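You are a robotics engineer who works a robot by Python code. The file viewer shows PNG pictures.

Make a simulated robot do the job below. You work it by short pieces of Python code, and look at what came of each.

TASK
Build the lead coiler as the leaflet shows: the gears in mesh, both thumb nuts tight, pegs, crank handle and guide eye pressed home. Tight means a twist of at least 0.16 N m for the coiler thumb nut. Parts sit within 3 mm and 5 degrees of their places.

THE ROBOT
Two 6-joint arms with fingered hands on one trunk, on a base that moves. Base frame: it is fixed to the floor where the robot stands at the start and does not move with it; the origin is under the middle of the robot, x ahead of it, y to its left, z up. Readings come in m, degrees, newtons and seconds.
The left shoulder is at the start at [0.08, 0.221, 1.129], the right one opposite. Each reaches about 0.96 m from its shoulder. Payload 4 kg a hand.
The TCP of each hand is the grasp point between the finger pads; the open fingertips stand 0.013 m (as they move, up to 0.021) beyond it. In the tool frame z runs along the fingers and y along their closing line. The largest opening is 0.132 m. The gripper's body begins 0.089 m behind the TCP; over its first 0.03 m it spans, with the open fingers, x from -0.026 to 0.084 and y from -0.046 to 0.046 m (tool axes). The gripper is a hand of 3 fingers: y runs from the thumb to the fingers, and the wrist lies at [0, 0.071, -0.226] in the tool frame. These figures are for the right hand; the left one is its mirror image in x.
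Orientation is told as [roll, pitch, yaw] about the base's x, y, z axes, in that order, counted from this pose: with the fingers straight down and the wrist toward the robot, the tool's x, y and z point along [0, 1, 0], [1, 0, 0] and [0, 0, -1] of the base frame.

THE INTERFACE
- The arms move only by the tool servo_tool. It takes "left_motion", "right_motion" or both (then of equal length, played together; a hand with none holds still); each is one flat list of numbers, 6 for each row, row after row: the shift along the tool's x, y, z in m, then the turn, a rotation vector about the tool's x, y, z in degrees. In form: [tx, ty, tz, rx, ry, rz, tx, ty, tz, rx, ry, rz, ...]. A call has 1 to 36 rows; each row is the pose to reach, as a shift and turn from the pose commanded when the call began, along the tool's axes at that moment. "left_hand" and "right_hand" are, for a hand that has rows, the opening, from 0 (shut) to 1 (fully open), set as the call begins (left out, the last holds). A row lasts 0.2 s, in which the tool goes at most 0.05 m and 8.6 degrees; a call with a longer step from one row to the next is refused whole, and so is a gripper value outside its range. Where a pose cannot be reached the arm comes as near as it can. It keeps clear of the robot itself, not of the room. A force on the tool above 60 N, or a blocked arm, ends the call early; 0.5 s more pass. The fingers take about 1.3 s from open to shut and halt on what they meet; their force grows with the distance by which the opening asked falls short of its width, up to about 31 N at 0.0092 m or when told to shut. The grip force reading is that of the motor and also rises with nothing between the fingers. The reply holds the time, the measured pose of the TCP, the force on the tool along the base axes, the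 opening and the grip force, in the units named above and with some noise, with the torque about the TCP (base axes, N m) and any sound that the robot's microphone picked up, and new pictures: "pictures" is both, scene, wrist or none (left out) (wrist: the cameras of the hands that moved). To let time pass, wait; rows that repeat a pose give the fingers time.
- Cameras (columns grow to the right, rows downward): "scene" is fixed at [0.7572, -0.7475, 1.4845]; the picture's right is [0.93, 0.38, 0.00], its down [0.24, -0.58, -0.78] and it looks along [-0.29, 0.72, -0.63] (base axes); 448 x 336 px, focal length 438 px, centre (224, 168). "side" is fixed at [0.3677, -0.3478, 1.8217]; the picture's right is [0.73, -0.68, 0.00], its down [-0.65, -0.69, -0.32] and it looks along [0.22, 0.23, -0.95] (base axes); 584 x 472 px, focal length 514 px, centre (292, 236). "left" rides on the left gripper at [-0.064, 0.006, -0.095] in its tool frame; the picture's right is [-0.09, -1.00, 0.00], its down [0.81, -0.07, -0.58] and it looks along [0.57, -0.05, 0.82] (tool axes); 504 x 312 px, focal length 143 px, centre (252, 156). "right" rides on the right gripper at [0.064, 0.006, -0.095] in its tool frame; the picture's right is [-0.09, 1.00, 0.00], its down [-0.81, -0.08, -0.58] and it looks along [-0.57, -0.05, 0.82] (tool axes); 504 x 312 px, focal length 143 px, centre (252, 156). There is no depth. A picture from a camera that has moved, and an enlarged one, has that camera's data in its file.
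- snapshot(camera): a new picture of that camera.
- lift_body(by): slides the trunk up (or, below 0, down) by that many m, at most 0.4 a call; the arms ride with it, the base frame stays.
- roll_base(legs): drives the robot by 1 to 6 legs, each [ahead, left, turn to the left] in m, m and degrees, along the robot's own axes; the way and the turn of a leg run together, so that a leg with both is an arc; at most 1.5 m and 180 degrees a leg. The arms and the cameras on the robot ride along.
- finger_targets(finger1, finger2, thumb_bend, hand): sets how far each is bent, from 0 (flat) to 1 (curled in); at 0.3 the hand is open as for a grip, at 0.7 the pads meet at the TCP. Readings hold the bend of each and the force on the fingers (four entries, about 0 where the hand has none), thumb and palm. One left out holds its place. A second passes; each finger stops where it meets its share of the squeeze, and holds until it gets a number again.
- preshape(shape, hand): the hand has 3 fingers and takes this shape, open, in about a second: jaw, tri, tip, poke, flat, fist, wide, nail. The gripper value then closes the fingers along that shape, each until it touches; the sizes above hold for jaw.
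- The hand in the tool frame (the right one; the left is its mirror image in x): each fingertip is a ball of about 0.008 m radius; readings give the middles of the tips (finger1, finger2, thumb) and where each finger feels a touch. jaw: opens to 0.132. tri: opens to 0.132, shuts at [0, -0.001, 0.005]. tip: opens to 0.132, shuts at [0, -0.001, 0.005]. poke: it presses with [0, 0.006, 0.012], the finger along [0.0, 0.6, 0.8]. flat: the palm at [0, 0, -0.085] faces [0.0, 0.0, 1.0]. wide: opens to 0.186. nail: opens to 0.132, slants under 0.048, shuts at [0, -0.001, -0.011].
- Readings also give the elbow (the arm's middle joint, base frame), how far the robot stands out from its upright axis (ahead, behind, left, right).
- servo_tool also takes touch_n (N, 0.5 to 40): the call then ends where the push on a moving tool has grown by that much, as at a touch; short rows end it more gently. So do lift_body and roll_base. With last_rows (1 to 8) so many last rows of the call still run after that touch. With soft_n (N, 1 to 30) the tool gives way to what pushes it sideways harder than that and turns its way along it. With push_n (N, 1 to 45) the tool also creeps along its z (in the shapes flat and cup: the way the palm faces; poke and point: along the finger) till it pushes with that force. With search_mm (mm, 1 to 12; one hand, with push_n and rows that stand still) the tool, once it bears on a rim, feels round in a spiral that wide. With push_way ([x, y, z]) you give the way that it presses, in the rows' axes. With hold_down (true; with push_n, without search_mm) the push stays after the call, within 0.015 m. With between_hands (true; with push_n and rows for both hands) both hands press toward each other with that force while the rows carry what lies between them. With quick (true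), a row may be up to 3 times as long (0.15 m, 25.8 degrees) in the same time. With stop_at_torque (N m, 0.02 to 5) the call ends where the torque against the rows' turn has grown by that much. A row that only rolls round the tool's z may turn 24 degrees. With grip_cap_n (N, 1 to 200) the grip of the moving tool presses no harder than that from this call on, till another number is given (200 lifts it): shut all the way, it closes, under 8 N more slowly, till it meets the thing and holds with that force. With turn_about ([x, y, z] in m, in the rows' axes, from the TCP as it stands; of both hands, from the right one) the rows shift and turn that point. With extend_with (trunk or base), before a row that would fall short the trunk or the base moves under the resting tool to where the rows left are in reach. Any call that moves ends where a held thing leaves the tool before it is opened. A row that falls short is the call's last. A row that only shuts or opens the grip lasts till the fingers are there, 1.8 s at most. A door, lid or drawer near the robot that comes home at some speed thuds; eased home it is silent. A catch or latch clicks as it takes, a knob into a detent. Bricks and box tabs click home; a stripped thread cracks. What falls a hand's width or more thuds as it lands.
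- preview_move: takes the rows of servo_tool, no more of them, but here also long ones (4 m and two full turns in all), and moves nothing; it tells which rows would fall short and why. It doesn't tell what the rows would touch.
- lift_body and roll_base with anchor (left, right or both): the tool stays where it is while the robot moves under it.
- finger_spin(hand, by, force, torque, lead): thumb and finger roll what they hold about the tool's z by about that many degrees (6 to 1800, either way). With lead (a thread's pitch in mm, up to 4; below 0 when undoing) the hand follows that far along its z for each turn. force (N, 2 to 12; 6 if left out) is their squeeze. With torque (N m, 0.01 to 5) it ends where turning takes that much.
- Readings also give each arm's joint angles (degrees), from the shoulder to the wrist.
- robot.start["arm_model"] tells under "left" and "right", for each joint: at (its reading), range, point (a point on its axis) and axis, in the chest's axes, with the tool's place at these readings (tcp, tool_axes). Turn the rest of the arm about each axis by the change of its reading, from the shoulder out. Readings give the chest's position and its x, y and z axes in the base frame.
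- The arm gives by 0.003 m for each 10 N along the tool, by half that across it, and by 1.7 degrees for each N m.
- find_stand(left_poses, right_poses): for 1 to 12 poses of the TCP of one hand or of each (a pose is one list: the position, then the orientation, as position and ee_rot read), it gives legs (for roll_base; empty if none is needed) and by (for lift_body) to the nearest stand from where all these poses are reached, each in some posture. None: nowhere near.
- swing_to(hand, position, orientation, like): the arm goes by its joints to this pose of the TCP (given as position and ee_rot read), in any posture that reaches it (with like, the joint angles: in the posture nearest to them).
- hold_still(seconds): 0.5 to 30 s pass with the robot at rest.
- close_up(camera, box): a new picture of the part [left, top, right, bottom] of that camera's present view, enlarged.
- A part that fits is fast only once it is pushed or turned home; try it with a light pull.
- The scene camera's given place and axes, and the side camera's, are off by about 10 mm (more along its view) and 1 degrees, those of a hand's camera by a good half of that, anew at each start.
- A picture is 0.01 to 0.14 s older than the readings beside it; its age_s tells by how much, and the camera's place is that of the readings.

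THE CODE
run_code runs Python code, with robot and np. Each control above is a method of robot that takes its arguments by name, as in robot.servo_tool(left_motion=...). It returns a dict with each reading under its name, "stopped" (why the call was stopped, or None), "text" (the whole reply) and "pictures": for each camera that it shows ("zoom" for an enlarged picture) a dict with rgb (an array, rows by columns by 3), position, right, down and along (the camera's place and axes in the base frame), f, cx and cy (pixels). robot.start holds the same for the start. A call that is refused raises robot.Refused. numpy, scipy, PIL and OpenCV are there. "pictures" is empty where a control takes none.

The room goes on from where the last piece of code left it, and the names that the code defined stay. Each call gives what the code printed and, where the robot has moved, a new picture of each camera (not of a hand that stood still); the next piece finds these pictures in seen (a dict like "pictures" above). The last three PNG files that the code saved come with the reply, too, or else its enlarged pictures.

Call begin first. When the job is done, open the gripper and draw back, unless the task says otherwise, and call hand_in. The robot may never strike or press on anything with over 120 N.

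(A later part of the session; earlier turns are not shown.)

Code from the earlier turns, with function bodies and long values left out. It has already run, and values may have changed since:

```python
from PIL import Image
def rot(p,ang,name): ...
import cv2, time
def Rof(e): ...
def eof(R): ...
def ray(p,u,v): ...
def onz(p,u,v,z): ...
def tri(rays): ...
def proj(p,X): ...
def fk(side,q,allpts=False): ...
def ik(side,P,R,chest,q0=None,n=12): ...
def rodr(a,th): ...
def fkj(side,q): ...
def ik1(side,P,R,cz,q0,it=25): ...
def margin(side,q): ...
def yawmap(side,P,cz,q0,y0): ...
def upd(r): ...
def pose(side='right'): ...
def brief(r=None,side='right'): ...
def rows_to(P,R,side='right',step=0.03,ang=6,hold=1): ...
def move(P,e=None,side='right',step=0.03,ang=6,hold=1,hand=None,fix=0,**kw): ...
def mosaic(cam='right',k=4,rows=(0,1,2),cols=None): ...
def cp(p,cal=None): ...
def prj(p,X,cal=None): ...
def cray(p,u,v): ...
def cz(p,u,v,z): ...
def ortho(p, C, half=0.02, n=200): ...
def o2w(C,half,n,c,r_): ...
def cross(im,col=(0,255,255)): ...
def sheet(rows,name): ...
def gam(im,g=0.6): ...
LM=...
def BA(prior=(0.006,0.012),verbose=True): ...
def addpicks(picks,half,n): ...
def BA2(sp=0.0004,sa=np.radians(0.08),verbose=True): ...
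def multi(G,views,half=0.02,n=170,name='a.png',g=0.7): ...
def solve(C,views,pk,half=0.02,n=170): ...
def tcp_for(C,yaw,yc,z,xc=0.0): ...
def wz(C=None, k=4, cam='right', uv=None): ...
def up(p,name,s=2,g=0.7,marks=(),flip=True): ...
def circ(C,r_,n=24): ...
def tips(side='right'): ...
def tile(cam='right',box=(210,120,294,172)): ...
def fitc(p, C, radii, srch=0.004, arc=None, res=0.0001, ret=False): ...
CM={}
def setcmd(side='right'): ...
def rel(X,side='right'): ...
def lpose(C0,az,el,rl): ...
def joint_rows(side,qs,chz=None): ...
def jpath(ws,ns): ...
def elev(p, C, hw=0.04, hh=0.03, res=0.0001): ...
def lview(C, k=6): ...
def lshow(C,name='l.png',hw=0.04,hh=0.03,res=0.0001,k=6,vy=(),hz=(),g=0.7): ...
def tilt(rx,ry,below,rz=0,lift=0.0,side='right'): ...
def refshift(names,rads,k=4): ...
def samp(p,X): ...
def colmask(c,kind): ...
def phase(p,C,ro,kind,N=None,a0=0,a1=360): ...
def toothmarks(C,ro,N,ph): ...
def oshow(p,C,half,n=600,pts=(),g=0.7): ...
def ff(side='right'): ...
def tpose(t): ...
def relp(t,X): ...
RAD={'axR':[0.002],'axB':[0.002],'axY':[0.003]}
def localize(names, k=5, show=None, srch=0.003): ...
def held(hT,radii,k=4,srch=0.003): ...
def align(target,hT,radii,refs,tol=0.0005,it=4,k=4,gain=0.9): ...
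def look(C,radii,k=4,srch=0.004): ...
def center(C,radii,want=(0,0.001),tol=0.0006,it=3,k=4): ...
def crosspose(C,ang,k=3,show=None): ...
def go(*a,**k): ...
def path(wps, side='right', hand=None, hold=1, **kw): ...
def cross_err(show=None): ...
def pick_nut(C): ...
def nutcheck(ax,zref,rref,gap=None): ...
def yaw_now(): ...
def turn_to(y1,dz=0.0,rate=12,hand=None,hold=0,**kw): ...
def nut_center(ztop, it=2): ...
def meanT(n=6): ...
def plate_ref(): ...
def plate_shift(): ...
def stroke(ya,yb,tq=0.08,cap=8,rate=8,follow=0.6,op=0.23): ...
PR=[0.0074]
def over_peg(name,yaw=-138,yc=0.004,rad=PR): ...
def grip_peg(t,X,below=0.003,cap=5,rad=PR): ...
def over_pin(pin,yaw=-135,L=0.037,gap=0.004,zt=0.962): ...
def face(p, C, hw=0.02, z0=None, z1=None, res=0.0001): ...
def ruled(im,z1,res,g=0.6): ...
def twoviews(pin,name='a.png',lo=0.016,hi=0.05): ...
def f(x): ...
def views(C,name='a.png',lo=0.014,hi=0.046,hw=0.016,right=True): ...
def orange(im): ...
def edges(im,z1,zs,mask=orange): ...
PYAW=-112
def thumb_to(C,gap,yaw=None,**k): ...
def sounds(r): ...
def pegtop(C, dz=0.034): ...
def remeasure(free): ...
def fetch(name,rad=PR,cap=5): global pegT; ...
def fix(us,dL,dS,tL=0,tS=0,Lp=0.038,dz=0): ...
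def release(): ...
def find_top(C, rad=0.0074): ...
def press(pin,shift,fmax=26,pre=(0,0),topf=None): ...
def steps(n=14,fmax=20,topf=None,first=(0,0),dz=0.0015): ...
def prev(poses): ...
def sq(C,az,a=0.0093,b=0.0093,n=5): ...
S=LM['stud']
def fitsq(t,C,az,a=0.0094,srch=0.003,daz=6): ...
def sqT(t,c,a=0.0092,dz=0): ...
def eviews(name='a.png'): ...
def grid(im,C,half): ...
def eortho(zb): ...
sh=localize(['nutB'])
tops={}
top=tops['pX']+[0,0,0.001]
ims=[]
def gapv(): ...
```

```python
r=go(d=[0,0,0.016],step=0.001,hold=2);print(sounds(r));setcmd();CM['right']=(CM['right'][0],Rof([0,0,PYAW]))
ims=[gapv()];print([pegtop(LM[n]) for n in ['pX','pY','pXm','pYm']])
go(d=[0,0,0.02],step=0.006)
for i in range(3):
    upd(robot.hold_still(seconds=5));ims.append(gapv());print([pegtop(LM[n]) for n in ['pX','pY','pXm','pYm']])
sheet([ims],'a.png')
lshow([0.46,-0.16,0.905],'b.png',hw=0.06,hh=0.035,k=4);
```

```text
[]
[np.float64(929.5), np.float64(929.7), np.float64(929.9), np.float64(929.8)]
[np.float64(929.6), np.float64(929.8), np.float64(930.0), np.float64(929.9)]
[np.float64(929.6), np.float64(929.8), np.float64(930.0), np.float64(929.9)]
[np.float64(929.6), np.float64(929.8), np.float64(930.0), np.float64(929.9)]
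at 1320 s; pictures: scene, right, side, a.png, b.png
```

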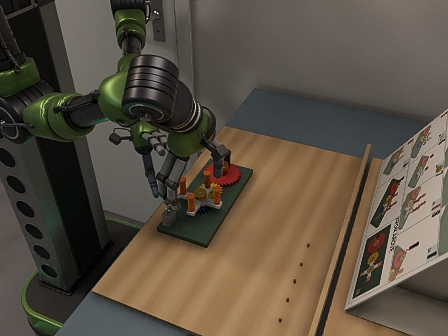

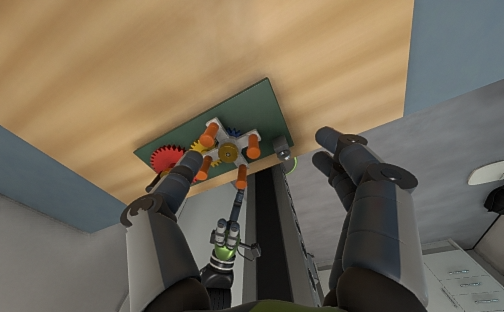

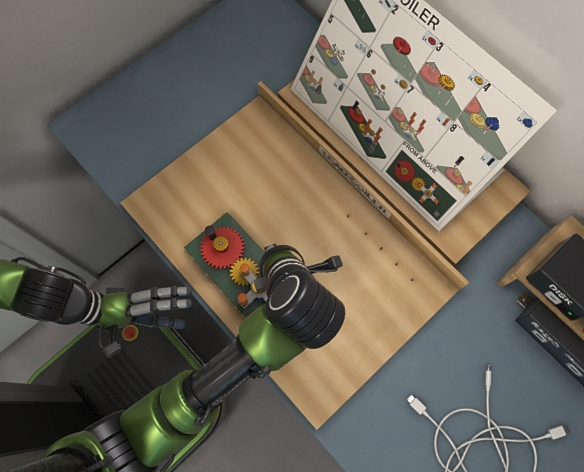

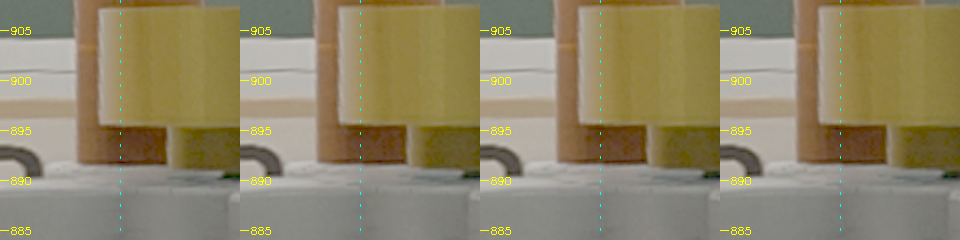

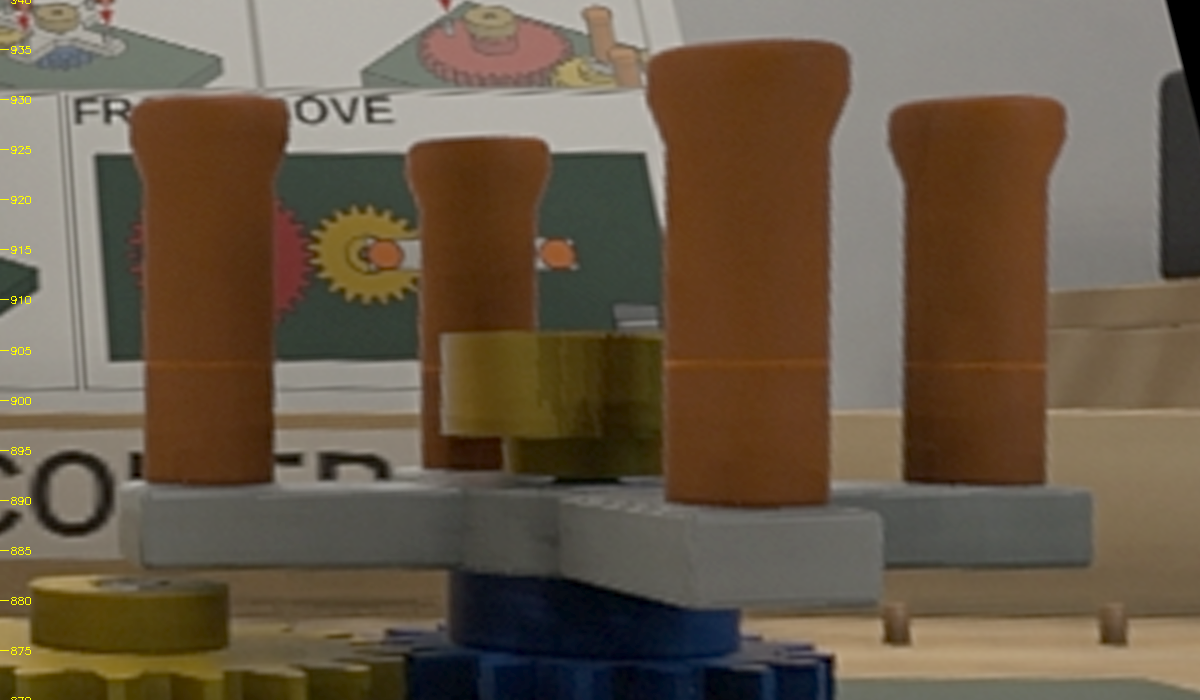

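```python
def pull_test(C,rad,yaw=-135,yc=0.004,below=0.0025,opn=0.2,fl=-2.0,cap=6,view=None):
    p=CM['right'][0];go([p[0],p[1],max(p[2],0.97)],step=0.01)
    go(tcp_for(C,yaw,yc,0.97),[0,0,yaw],step=0.02,hand=opn,hold=2)
    go(tcp_for(C,yaw,yc,C[2]+0.021),step=0.008,hold=2)
    t,X=center(C,rad,want=(0,yc),k=5,tol=0.0005)
    r=go(d=[0,0,C[2]-below-CM['right'][0][2]],step=0.003,touch_n=2,hold=2)
    assert not r['stopped']
    t,X,e=look(X,rad,5)
    go(hand=0,grip_cap_n=cap,hold=9);brief();ff()
    ims=[view()] if view else []
    n=0
    for i in range(7):
        r=go(d=[0,0,0.0007],step=0.0004,hold=3);n+=1;F=r['right_mean force'];print('pull',n*0.7,F,sounds(r))
        if F[2]<fl: break
    if view: ims.append(view())
    r=go(d=[0,0,-0.0007*n-0.0005],step=0.0005,hold=3);print('back',r['right_mean force'],sounds(r))
    if view: ims.append(view())
    go(d=[0,0,0.0005],hold=0)
    go(hand=opn,hold=4)
    go(d=[0,0,0.97-CM['right'][0][2]],step=0.006);setcmd()
    if view: ims.append(view())
    return ims
def gv(C,z0=0.884,z1=0.908):
    def f():
        im,u=face(lview(C,6),C,0.012,z0,z1,0.0001);return ruled(gam(im),z1,0.0001)
    return f
C=tops['pX']+[0,-0.002,0]
ims=pull_test(C,PR,view=gv(LM['pX']))
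sheet([ims],'a.png');print([pegtop(LM[n]) for n in ['pX','pY','pXm','pYm']])
```

```text
seen [ 0.4951 -0.1576  0.9297] in tool [ 0.4   3.13 20.56] 0.64
seen [ 0.4955 -0.1589  0.9297] in tool [ 0.45  4.82 20.23] 0.63
seen [ 0.4955 -0.1586  0.9297] in tool [ 0.47  3.67 20.26] 0.64
seen [ 0.4952 -0.1583  0.9297] in tool [-0.16  4.04 -3.17] 0.65
r P [0.4991, -0.155, 0.9275] e [0.1, 0.2, -134.8] F [0.37, 0.11, 0.17] T [0.0, -0.01, 0.01] w 0.0011 gf 3.9 stop None {}
  ff [2.7, 1.8, 0.0, 0.0, 5.3, 0.0] tips [[11.9, 8.7, 6.4], [-12.2, 9.2, 4.5], [-0.9, -9.2, 4.3]]
pull 0.7 [0.48, 0.1, 0.19] []
pull 1.4 [1.06, -0.29, 0.3] []
pull 2.0999999999999996 [-0.21, -0.06, -1.1] []
pull 2.8 [-0.55, 0.53, -0.66] []
pull 3.5 [0.29, 0.46, -2.19] []
back [1.93, 0.63, 1.42] []
[np.float64(929.7), np.float64(929.9), np.float64(930.0), np.float64(929.9)]
at 1342 s; pictures: scene, right, side, a.png
```

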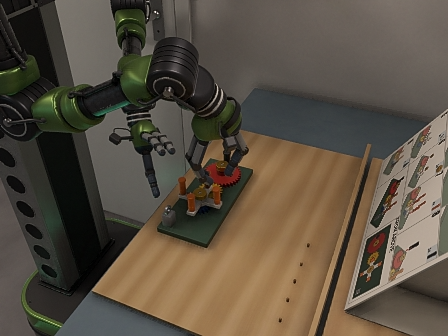

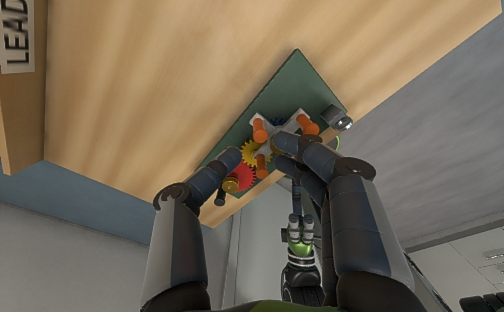

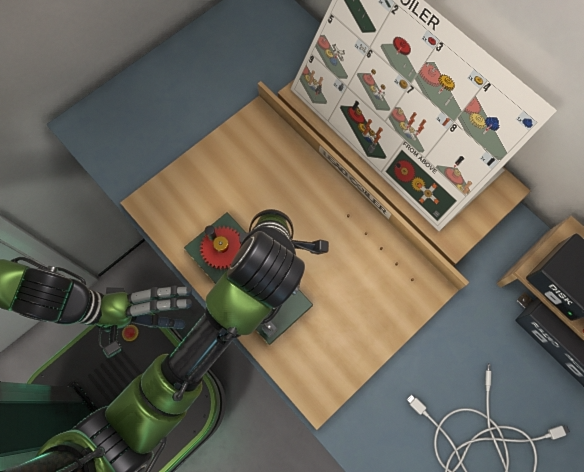

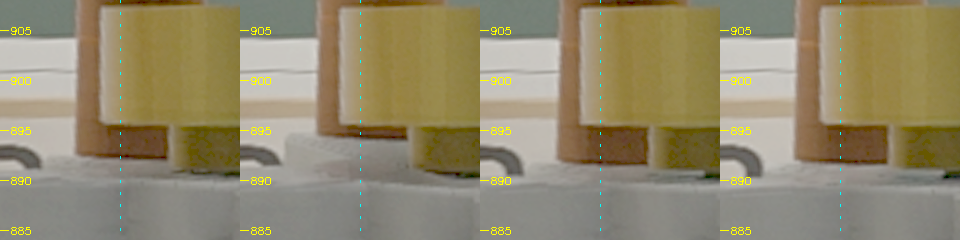

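```python
import os,glob
print(os.getcwd(),len(glob.glob('*')),sorted(glob.glob('*'))[:20])
go([0.44,-0.125,0.975],[0,0,-133],hand=0.95,hold=4,step=0.02)
sh=localize(['nutB','nutR'])
def phase(t,C,n=12,r0=0.0125,r1=0.0155):
    X=fitc(t,C,[0.002,0.0137],srch=0.003)
    N=720;a=np.arange(N)*2*np.pi/N;rr=np.arange(r0,r1,0.00003)
    P=X+np.stack([np.cos(a)[:,None]*rr,np.sin(a)[:,None]*rr,0*a[:,None]*rr],-1)
    uv=(prj(t,P)-.5).astype(np.float32);im=cv2.remap(t['rgb'],uv[...,0],uv[...,1],cv2.INTER_CUBIC).astype(float)
    g=np.linalg.norm(np.gradient(cv2.GaussianBlur(im,(0,0),2),axis=1),axis=2);e=rr[g.argmax(1)]
    e=np.clip(e-np.median(e),-0.0004,0.0004);z=(e*np.exp(1j*n*a)).mean()
    return round(np.degrees(np.angle(z))/n,2),round(abs(z)*1000,3)
for n in ['nutB','nutR']:
    print(n,[phase(wz(LM[n],5),LM[n]+sh) for i in range(2)])
t1=wz([0.46,-0.088,0.8757],5);t2=wz([0.459,-0.137,0.8757],5)
sheet([[oshow(t1,np.array([0.46,-0.088,0.8757])+sh,0.025,500),oshow(t2,np.array([0.459,-0.137,0.8757])+sh,0.025,500)]],'a.png')
sd=wz([0.46,-0.12,0.88],4,'side');up(sd,'c.png')
s=wz([0.46,-0.12,0.89],4,'scene');up(s,'b.png')
```

```text
/workdir/runs/start0 7 ['a.png', 'b.png', 'c.png', 'l.png', 'now.json', 'pics', 'printed.txt']
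  nutB [ 0.8 -1.   0. ] 0.77
  nutR [ 0.3 -0.7  0. ] 0.75
  frame shift [ 0.56 -0.91  0.16]
nutB [(np.float64(-12.2), np.float64(0.084)), (np.float64(-12.04), np.float64(0.085))]
nutR [(np.float64(11.75), np.float64(0.073)), (np.float64(11.64), np.float64(0.073))]
at 1343 s; pictures: scene, right, side, a.png, c.png, b.png
```

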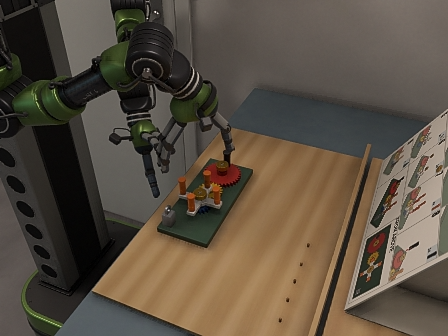

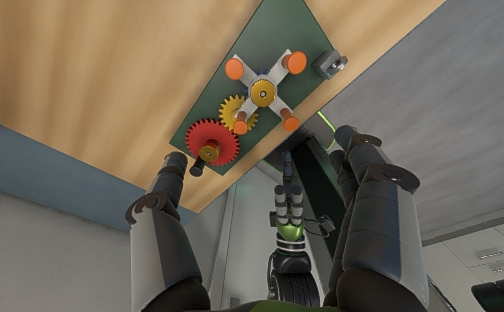

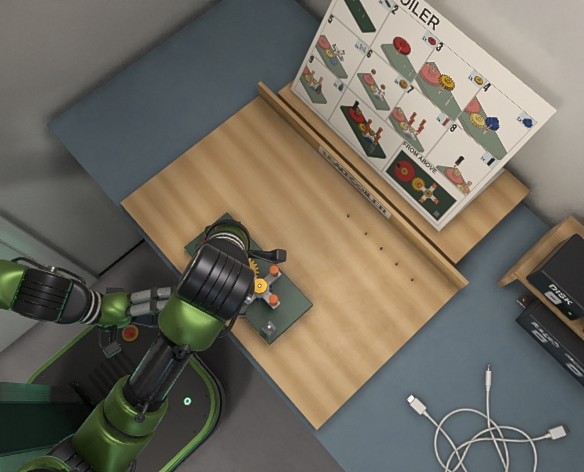

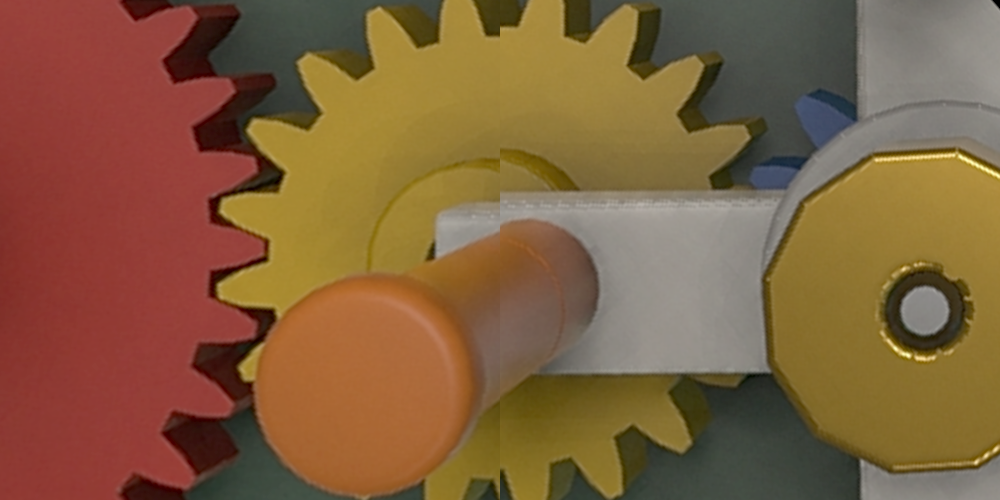

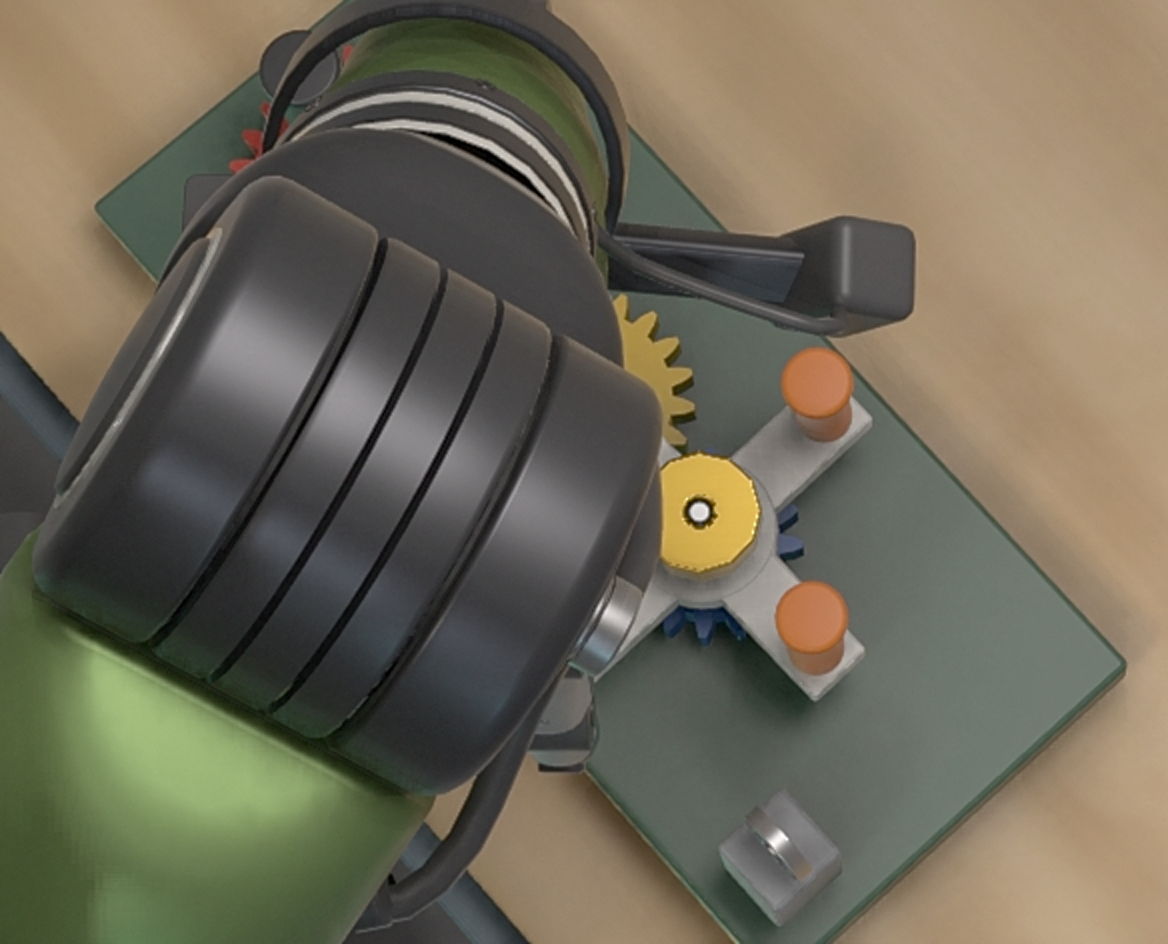

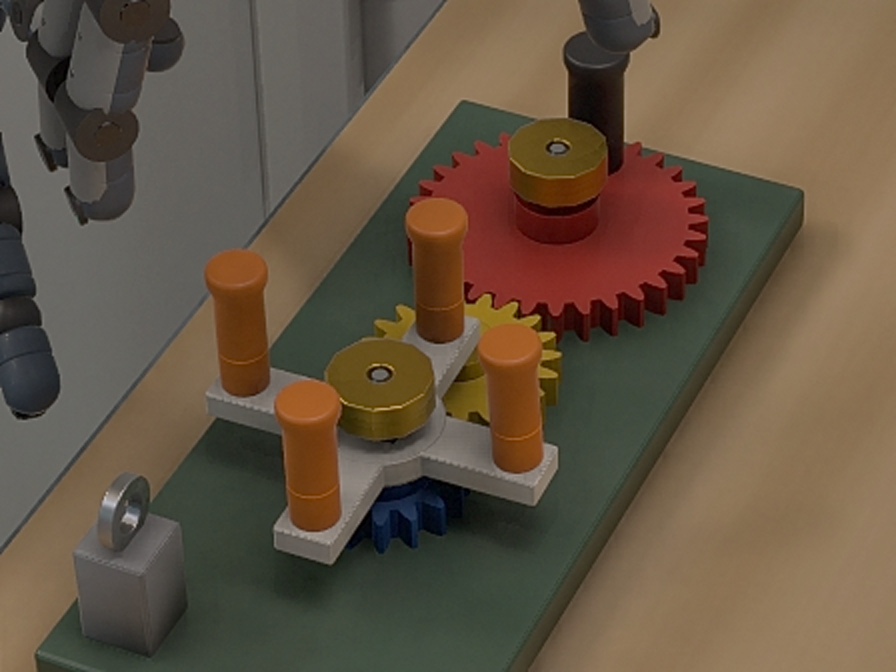

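```python
fs=sorted(glob.glob('pics/*_zoom.png'),key=lambda f:int(os.path.basename(f).split('_')[0]));print(len(fs),fs[-3:])
im=Image.open([f for f in fs if '1376_' in f][0]);print(im.info,im.size)
print({k:(v if k!='rgb' else v.shape) for k,v in t1.items()})
```

```text
742 ['pics/2007_zoom.png', 'pics/2009_zoom.png', 'pics/2011_zoom.png']
{} (504, 312)
{'position': array([ 0.4834, -0.1744,  1.0704]), 'right': array([-0.7506, -0.6609, -0.0014]), 'down': array([-0.5421,  0.6146,  0.5731]), 'along': array([-0.3779,  0.4308, -0.8195]), 'f': 713.8, 'cx': 371.5, 'cy': 295.5, 'age_s': 0.021, 'rgb': (312, 504, 3), 'cam': 'right'}
at 1343 s; pictures: none, as the robot has not moved
```

```python
go([0.468,-0.165,0.975],[0,0,-133],hand=0.85,hold=1,step=0.02)
go([0.468,-0.165,0.965],hold=4,step=0.01)
out=[]
for n in ['nutB','nutR']:
    t=wz(LM[n],5);cur=t['rgb'];uv=prj(t,fitc(t,LM[n],RAD[n])).astype(int);h=70 if n=='nutB' else 52
    tp=cur[uv[1]-h:uv[1]+h,uv[0]-h:uv[0]+h];res=[]
    for f in fs:
        k=int(os.path.basename(f).split('_')[0])
        if k<900 or k>1400: continue
        a=np.array(Image.open(f).convert('RGB'))
        if a.shape!=cur.shape: continue
        m=cv2.matchTemplate(a,tp,cv2.TM_CCOEFF_NORMED);_,v,_,l=cv2.minMaxLoc(m)
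        if v>0.8: res.append((k,round(v,3),a[l[1]:l[1]+2*h,l[0]:l[0]+2*h]))
    print(n,[(k,v) for k,v,_ in res])
    best=[x for x in res if x[1]>max(y[1] for y in res)-0.06]
    out.append([cv2.resize(x,(400,400),interpolation=cv2.INTER_CUBIC) for x in [best[0][2],best[-1][2],tp]]);print(best[0][0],best[-1][0])
sheet(out,'a.png')
```

```text
nutB [(1253, 0.927), (1257, 0.829), (1259, 0.923), (1374, 0.92), (1378, 0.918)]
1253 1378
nutR []
Traceback (most recent call last):
  File "code161", line 16, in <module>
    out.append([cv2.resize(x,(400,400),interpolation=cv2.INTER_CUBIC) for x in [best[0][2],best[-1][2],tp]]);print(best[0][0],best[-1][0])
                                                                                ~~~~^^^
IndexError: list index out of range
at 1346 s; pictures: scene, right, side, 2016_zoom.png, 2018_zoom.png
```

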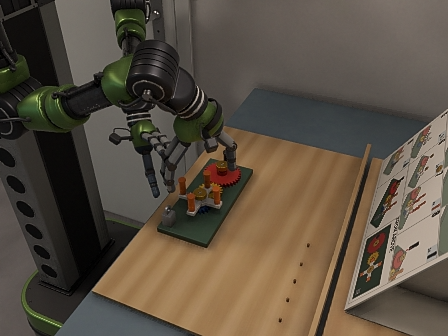

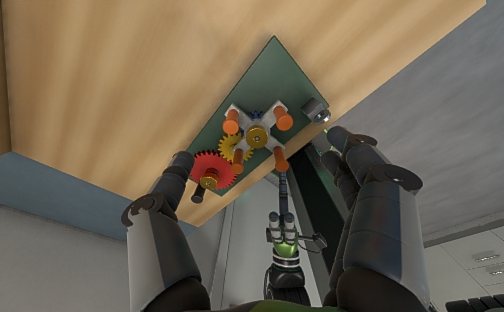

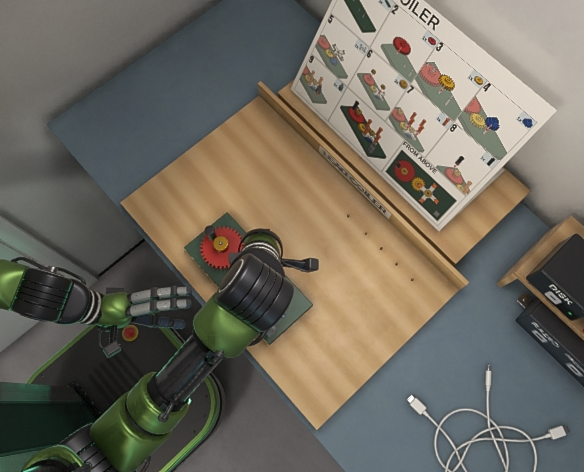

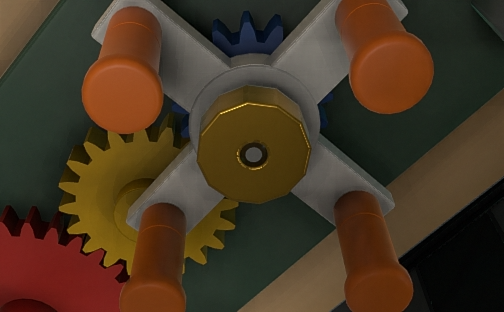

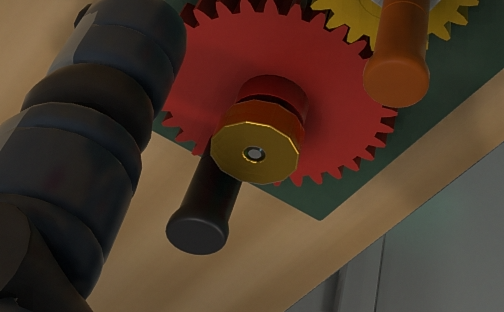

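```python
def crop(k,h):
    a=np.array(Image.open('pics/%d_zoom.png'%k).convert('RGB'));return cv2.resize(gam(a[156-h:156+h,252-h:252+h]),(400,400),interpolation=cv2.INTER_CUBIC)
sheet([[crop(k,75) for k in (1253,1374,2016)],[crop(k,60) for k in (1255,1376,2018)]],'a.png')
```

```text
at 1346 s; pictures: a.png
```

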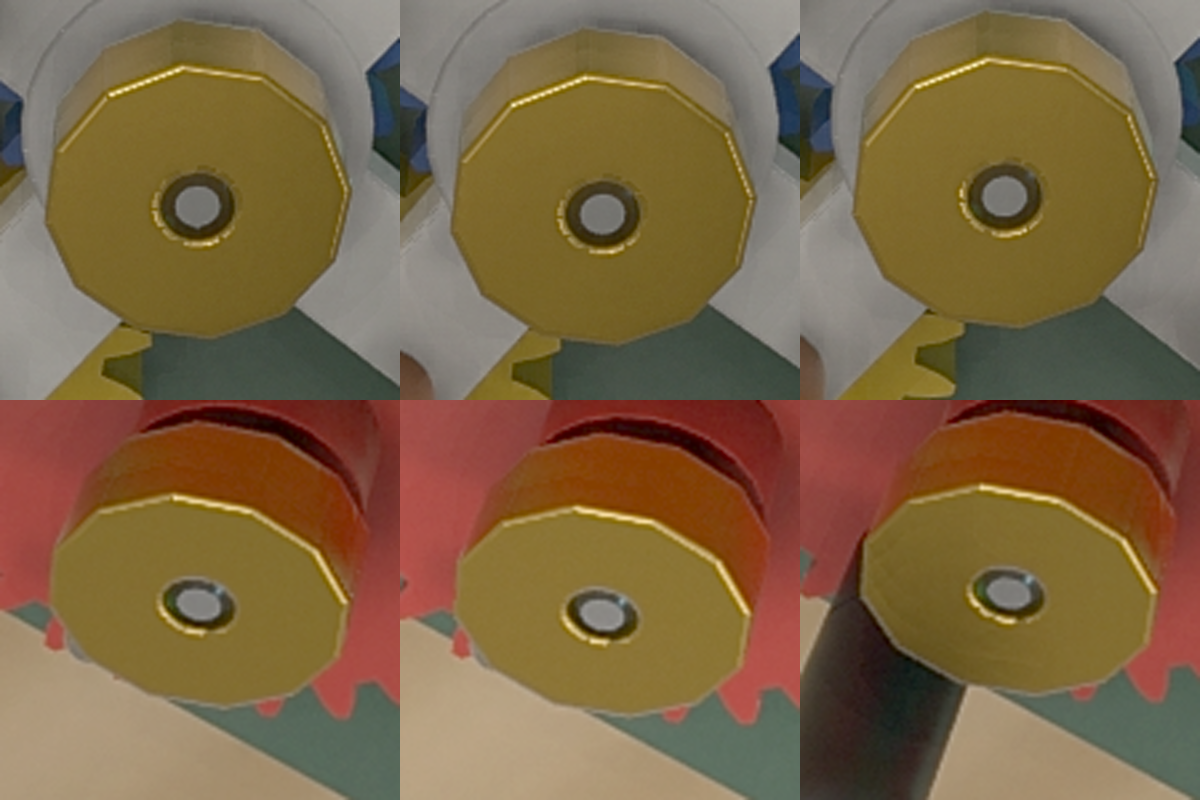

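```python
print(prev([([0.468,-0.165,1.04],[0,0,-140]),([0.44,-0.38,1.07],[0,0,-145])]))
go([0.468,-0.165,1.04],[0,0,-140],step=0.02,hand=1.0)
go([0.44,-0.38,1.07],[0,0,-145],step=0.03,hold=2);brief()
pl,Rl=pose('left');print(pl)
for d in [[-0.04,0,0],[-0.04,0.06,0],[-0.05,0.12,0.0],[-0.05,0.18,0.0]]:
    print(d,robot.preview_move(left_motion=list(Rl.T@np.array(d))+[0,0,0])['text'])
sd=wz([0.46,-0.12,0.88],4,'side')
Image.fromarray(oshow(sd,[0.46,-0.12,0.885],0.14,900)).save('a.png')
lshow([0.46,-0.115,0.895],'b.png',hw=0.16,hh=0.05,res=0.00025,k=2);
```

```text
every row is in reach
right fingertips at the last pose, as now bent (base frame): [[0.393, -0.427, 1.065], [0.38, -0.407, 1.065], [0.493, -0.343, 1.066]]
r P [0.4396, -0.379, 1.0688] e [0.2, 0.3, -145.3] F [0.08, -0.18, 0.03] T [-0.03, 0.0, 0.01] w 0.1317 gf 0.0 stop None {}
[ 0.3258 -0.0861  0.8667]
[-0.04, 0, 0] every row is in reach
left fingertips at the last pose, as now bent (base frame): [[0.304, -0.102, 0.938], [0.319, -0.083, 0.934], [0.266, -0.085, 0.794]]
[-0.04, 0.06, 0] every row is in reach
left fingertips at the last pose, as now bent (base frame): [[0.304, -0.042, 0.938], [0.319, -0.023, 0.934], [0.266, -0.025, 0.794]]
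[-0.05, 0.12, 0.0] every row is in reach
left fingertips at the last pose, as now bent (base frame): [[0.294, 0.018, 0.938], [0.309, 0.037, 0.934], [0.256, 0.035, 0.794]]
[-0.05, 0.18, 0.0] left hand would fall short: row 1 (row 1: the arm would meet the robot's body; short by 0.006 m and 0.0 degrees; the last pose is in reach with the trunk moved by 0.15 m; with extend_with the robot looks for a place from which the rows are in reach)
left fingertips at the last pose, as now bent (base frame): [[0.294, 0.078, 0.938], [0.309, 0.097, 0.934], [0.256, 0.095, 0.794]]
at 1350 s; pictures: scene, right, side, a.png, b.png
```

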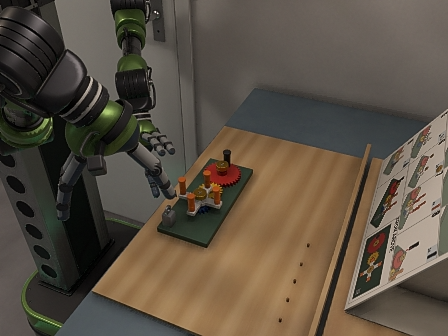

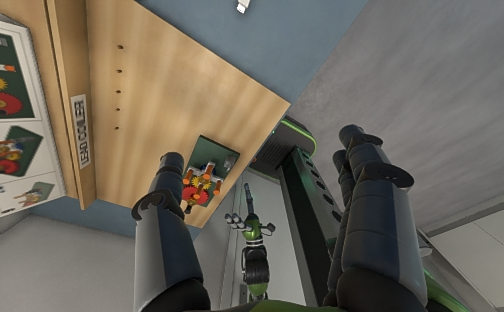

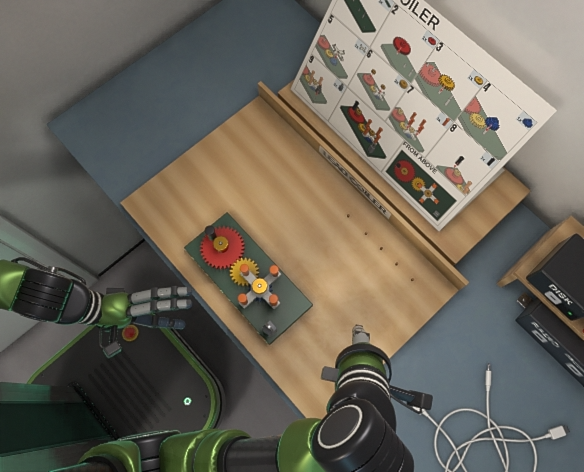

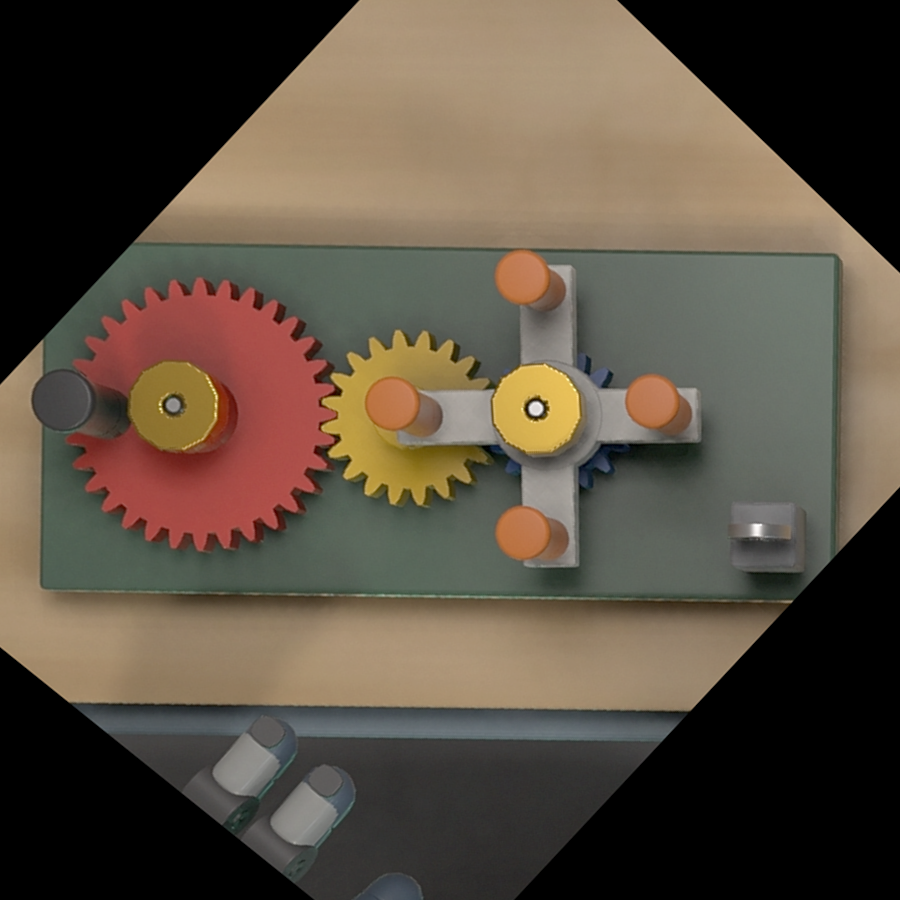

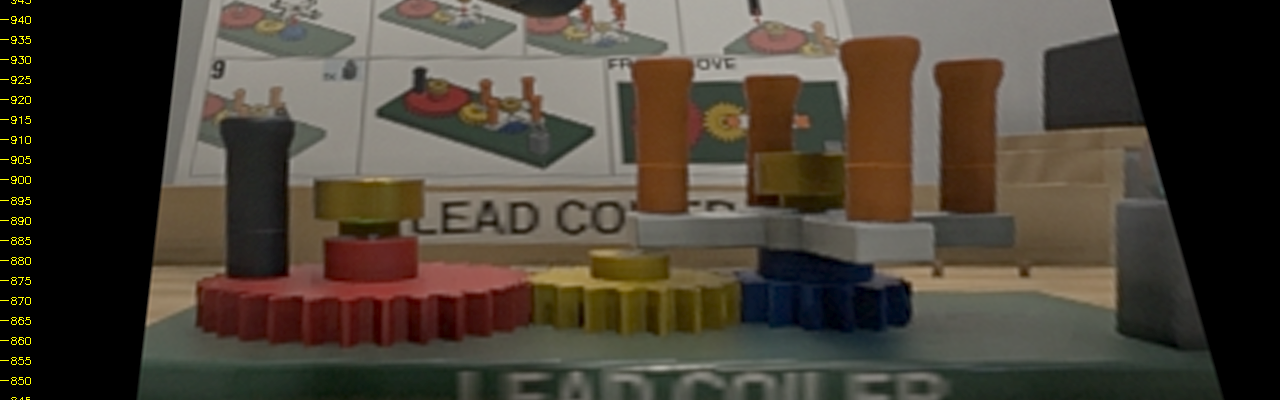

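```python
pl,Rl=pose('left')
rows=[]
for d in [np.array([-0.04,0,0])*k/5 for k in range(1,6)]+[np.array([-0.04,0,0])+np.array([-0.005,0.08,0])*k/8 for k in range(1,9)]:
    rows+=list(Rl.T@d)+[0,0,0]
r=upd(robot.servo_tool(left_motion=rows,touch_n=6));print(r['stopped'],r['left_position'],r['left_force'],r['left_width'],r['right_width'],sounds(r))
r=upd(robot.hold_still(seconds=2));print(sounds(r))
s=wz([0.46,-0.12,0.89],4,'scene');up(s,'a.png')
```

```text
stopped in row 13 (left hand): the arm was blocked (forearm on something outside); the commanded pose is now the measured one [0.2823, -0.0235, 0.8689] [0.2, 0.1, -0.3] 0.1323 0.1317 ['the left forearm leant on something, up to 63 N', 'hardest press of base, trunk or arm so far: 58 N', 'stops so far: 1', 'stopped in row 13 (left hand): the arm was blocked (forearm on something outside); the commanded pose is now the measured one']
['the left forearm leant on something, up to 36 N', 'hardest press of base, trunk or arm so far: 58 N', 'stops so far: 1']
at 1357 s; hardest press of base, trunk or arm so far: 58 N; pictures: scene, right, left, side, a.png
```

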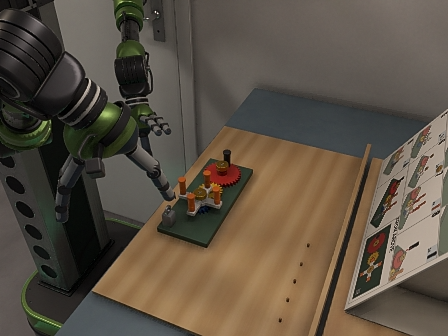

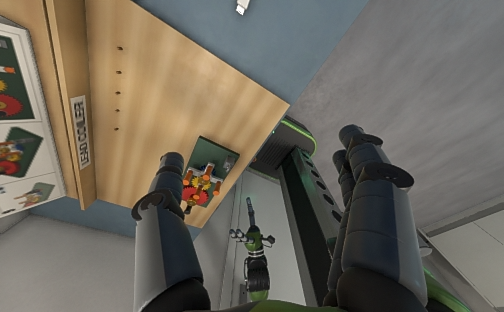

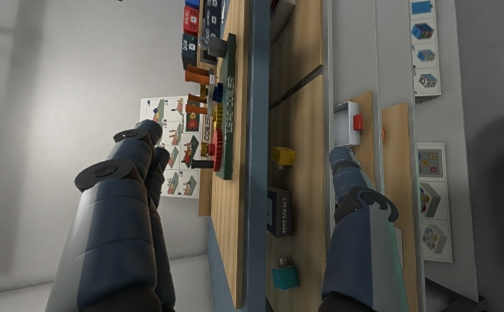

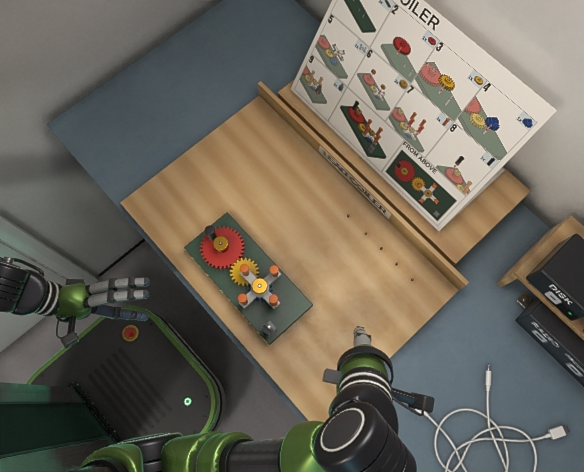

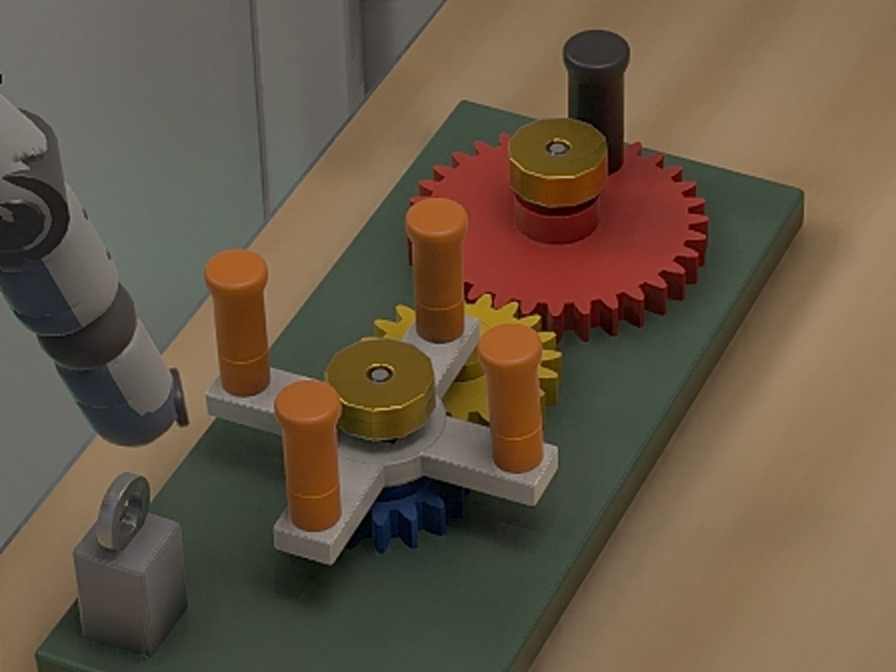

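```python
print(r['left_elbow'],r['left_joint angles'],r['stands out'])
pl,Rl=pose('left')
rows=[]
for k in range(1,6): rows+=list(Rl.T@(np.array([0.004,-0.05,0])*k/5))+[0,0,0]
r=upd(robot.servo_tool(left_motion=rows));print(r['stopped'],r['left_position'],r['left_elbow'],sounds(r))
r=upd(robot.hold_still(seconds=1));print(r['text'])
s=wz(None,2.5,'scene',uv=(140,60));up(s,'a.png')
```

```text
[-0.0258, 0.3963, 1.1212] [-58.6, -38.8, 0.0, 113.3, -6.0, -38.6, 26.1] [0.516, 0.29, 0.47, 0.483]
None [0.2874, -0.0713, 0.8682] [0.017, 0.3723, 1.0986] ['the left forearm leant on something, up to 46 N', 'hardest press of base, trunk or arm so far: 58 N', 'stops so far: 1']
clock: 1359.7
left_position: [0.2861, -0.0709, 0.8694]
left_ee_rot: [-32.6, -72.3, -7.7]
left_force: [0.3, 0.6, -0.1]
left_mean force: [0.16, -0.11, 0.07]
left_wrist_torque: [0.0, 0.01, -0.02]
left_width: 0.1323
left_finger_force: 0.0
left_shape: jaw
left_bend: [0.3, 0.3, 0.3]
left_finger forces: [0.0, 0.0, 0.0, 0.0, 0.1, 0.0]
left_fingertips: [[-0.012, 0.0735, 0.0045], [0.0126, 0.0742, 0.0046], [-0.0003, -0.075, 0.0037]]
left_joint angles: [-67.1, -31.8, 0.0, 110.5, -12.6, -44.2, 37.3]
left_elbow: [0.0119, 0.3723, 1.0994]
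right_position: [0.4393, -0.3799, 1.0706]
right_ee_rot: [0.2, 0.3, -145.3]
right_force: [0.3, 0.0, 0.8]
right_mean force: [0.01, -0.04, 0.06]
right_wrist_torque: [-0.02, -0.02, 0.0]
right_width: 0.1317
right_finger_force: 0.1
right_shape: tip
right_bend: [0.3, 0.3, 0.29]
right_finger forces: [0.1, 0.1, 0.0, 0.0, 0.1, 0.0]
right_fingertips: [[0.0119, 0.0744, 0.0047], [-0.0126, 0.0742, 0.0049], [0.0004, -0.0755, 0.0037]]
right_joint angles: [33.7, 9.1, 0.0, 127.7, 40.7, -113.0, 136.0]
right_elbow: [0.1588, -0.2746, 1.0723]
trunk travel left (down, up): [-0.69, 0.15]
robot x, y, heading: [0.001, -0.0029, 0.1]
stands out: [0.516, 0.29, 0.449, 0.479]
chest position: [0.0009, -0.0008, 1.4373]
chest axes: [[1.0, 0.0, -0.0011], [0.0, 1.0, 0.0004], [0.0011, -0.0004, 1.0]]
hardest press of base, trunk or arm so far: 58 N
stops so far: 1
at 1360 s; hardest press of base, trunk or arm so far: 58 N; pictures: scene, right, left, side, a.png
```

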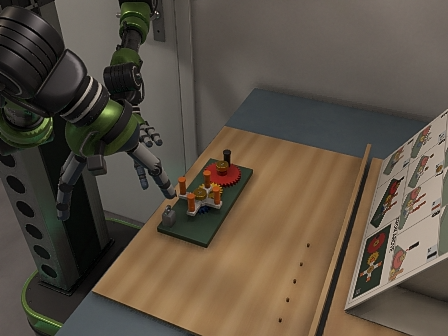

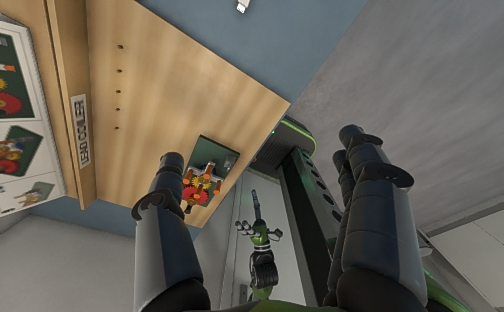

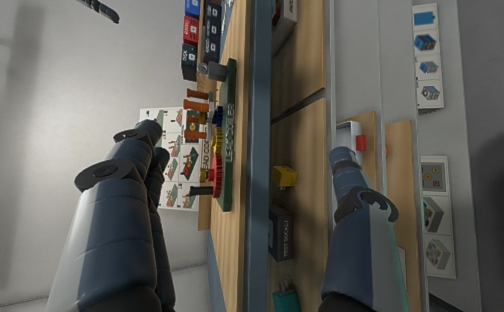

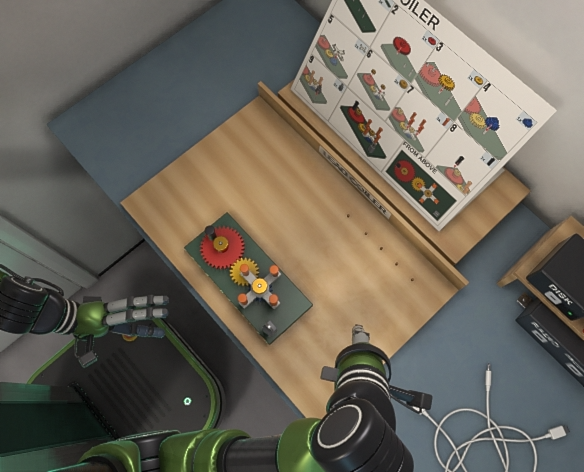

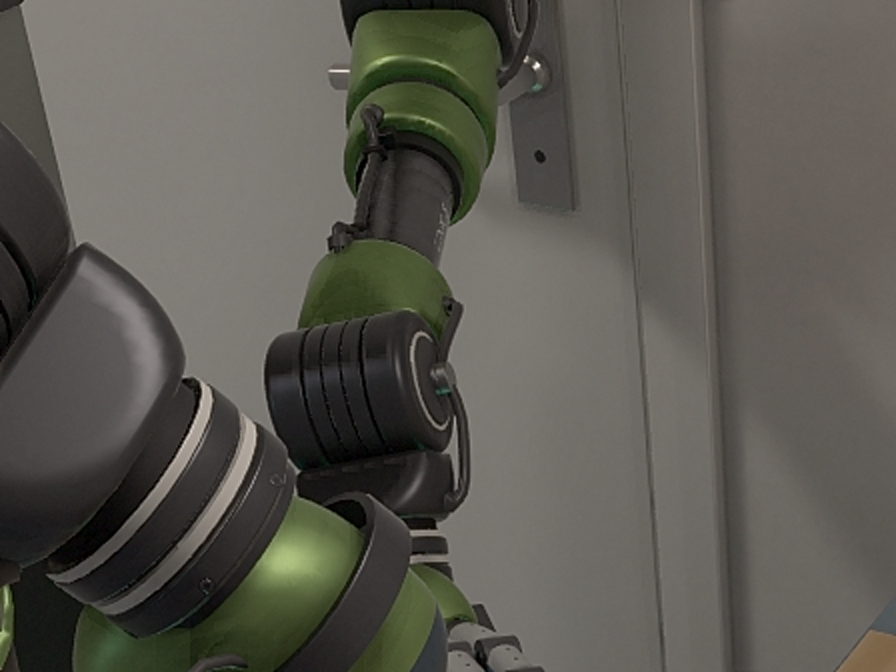

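Request:
hand_in()

```text
Handed in.
```

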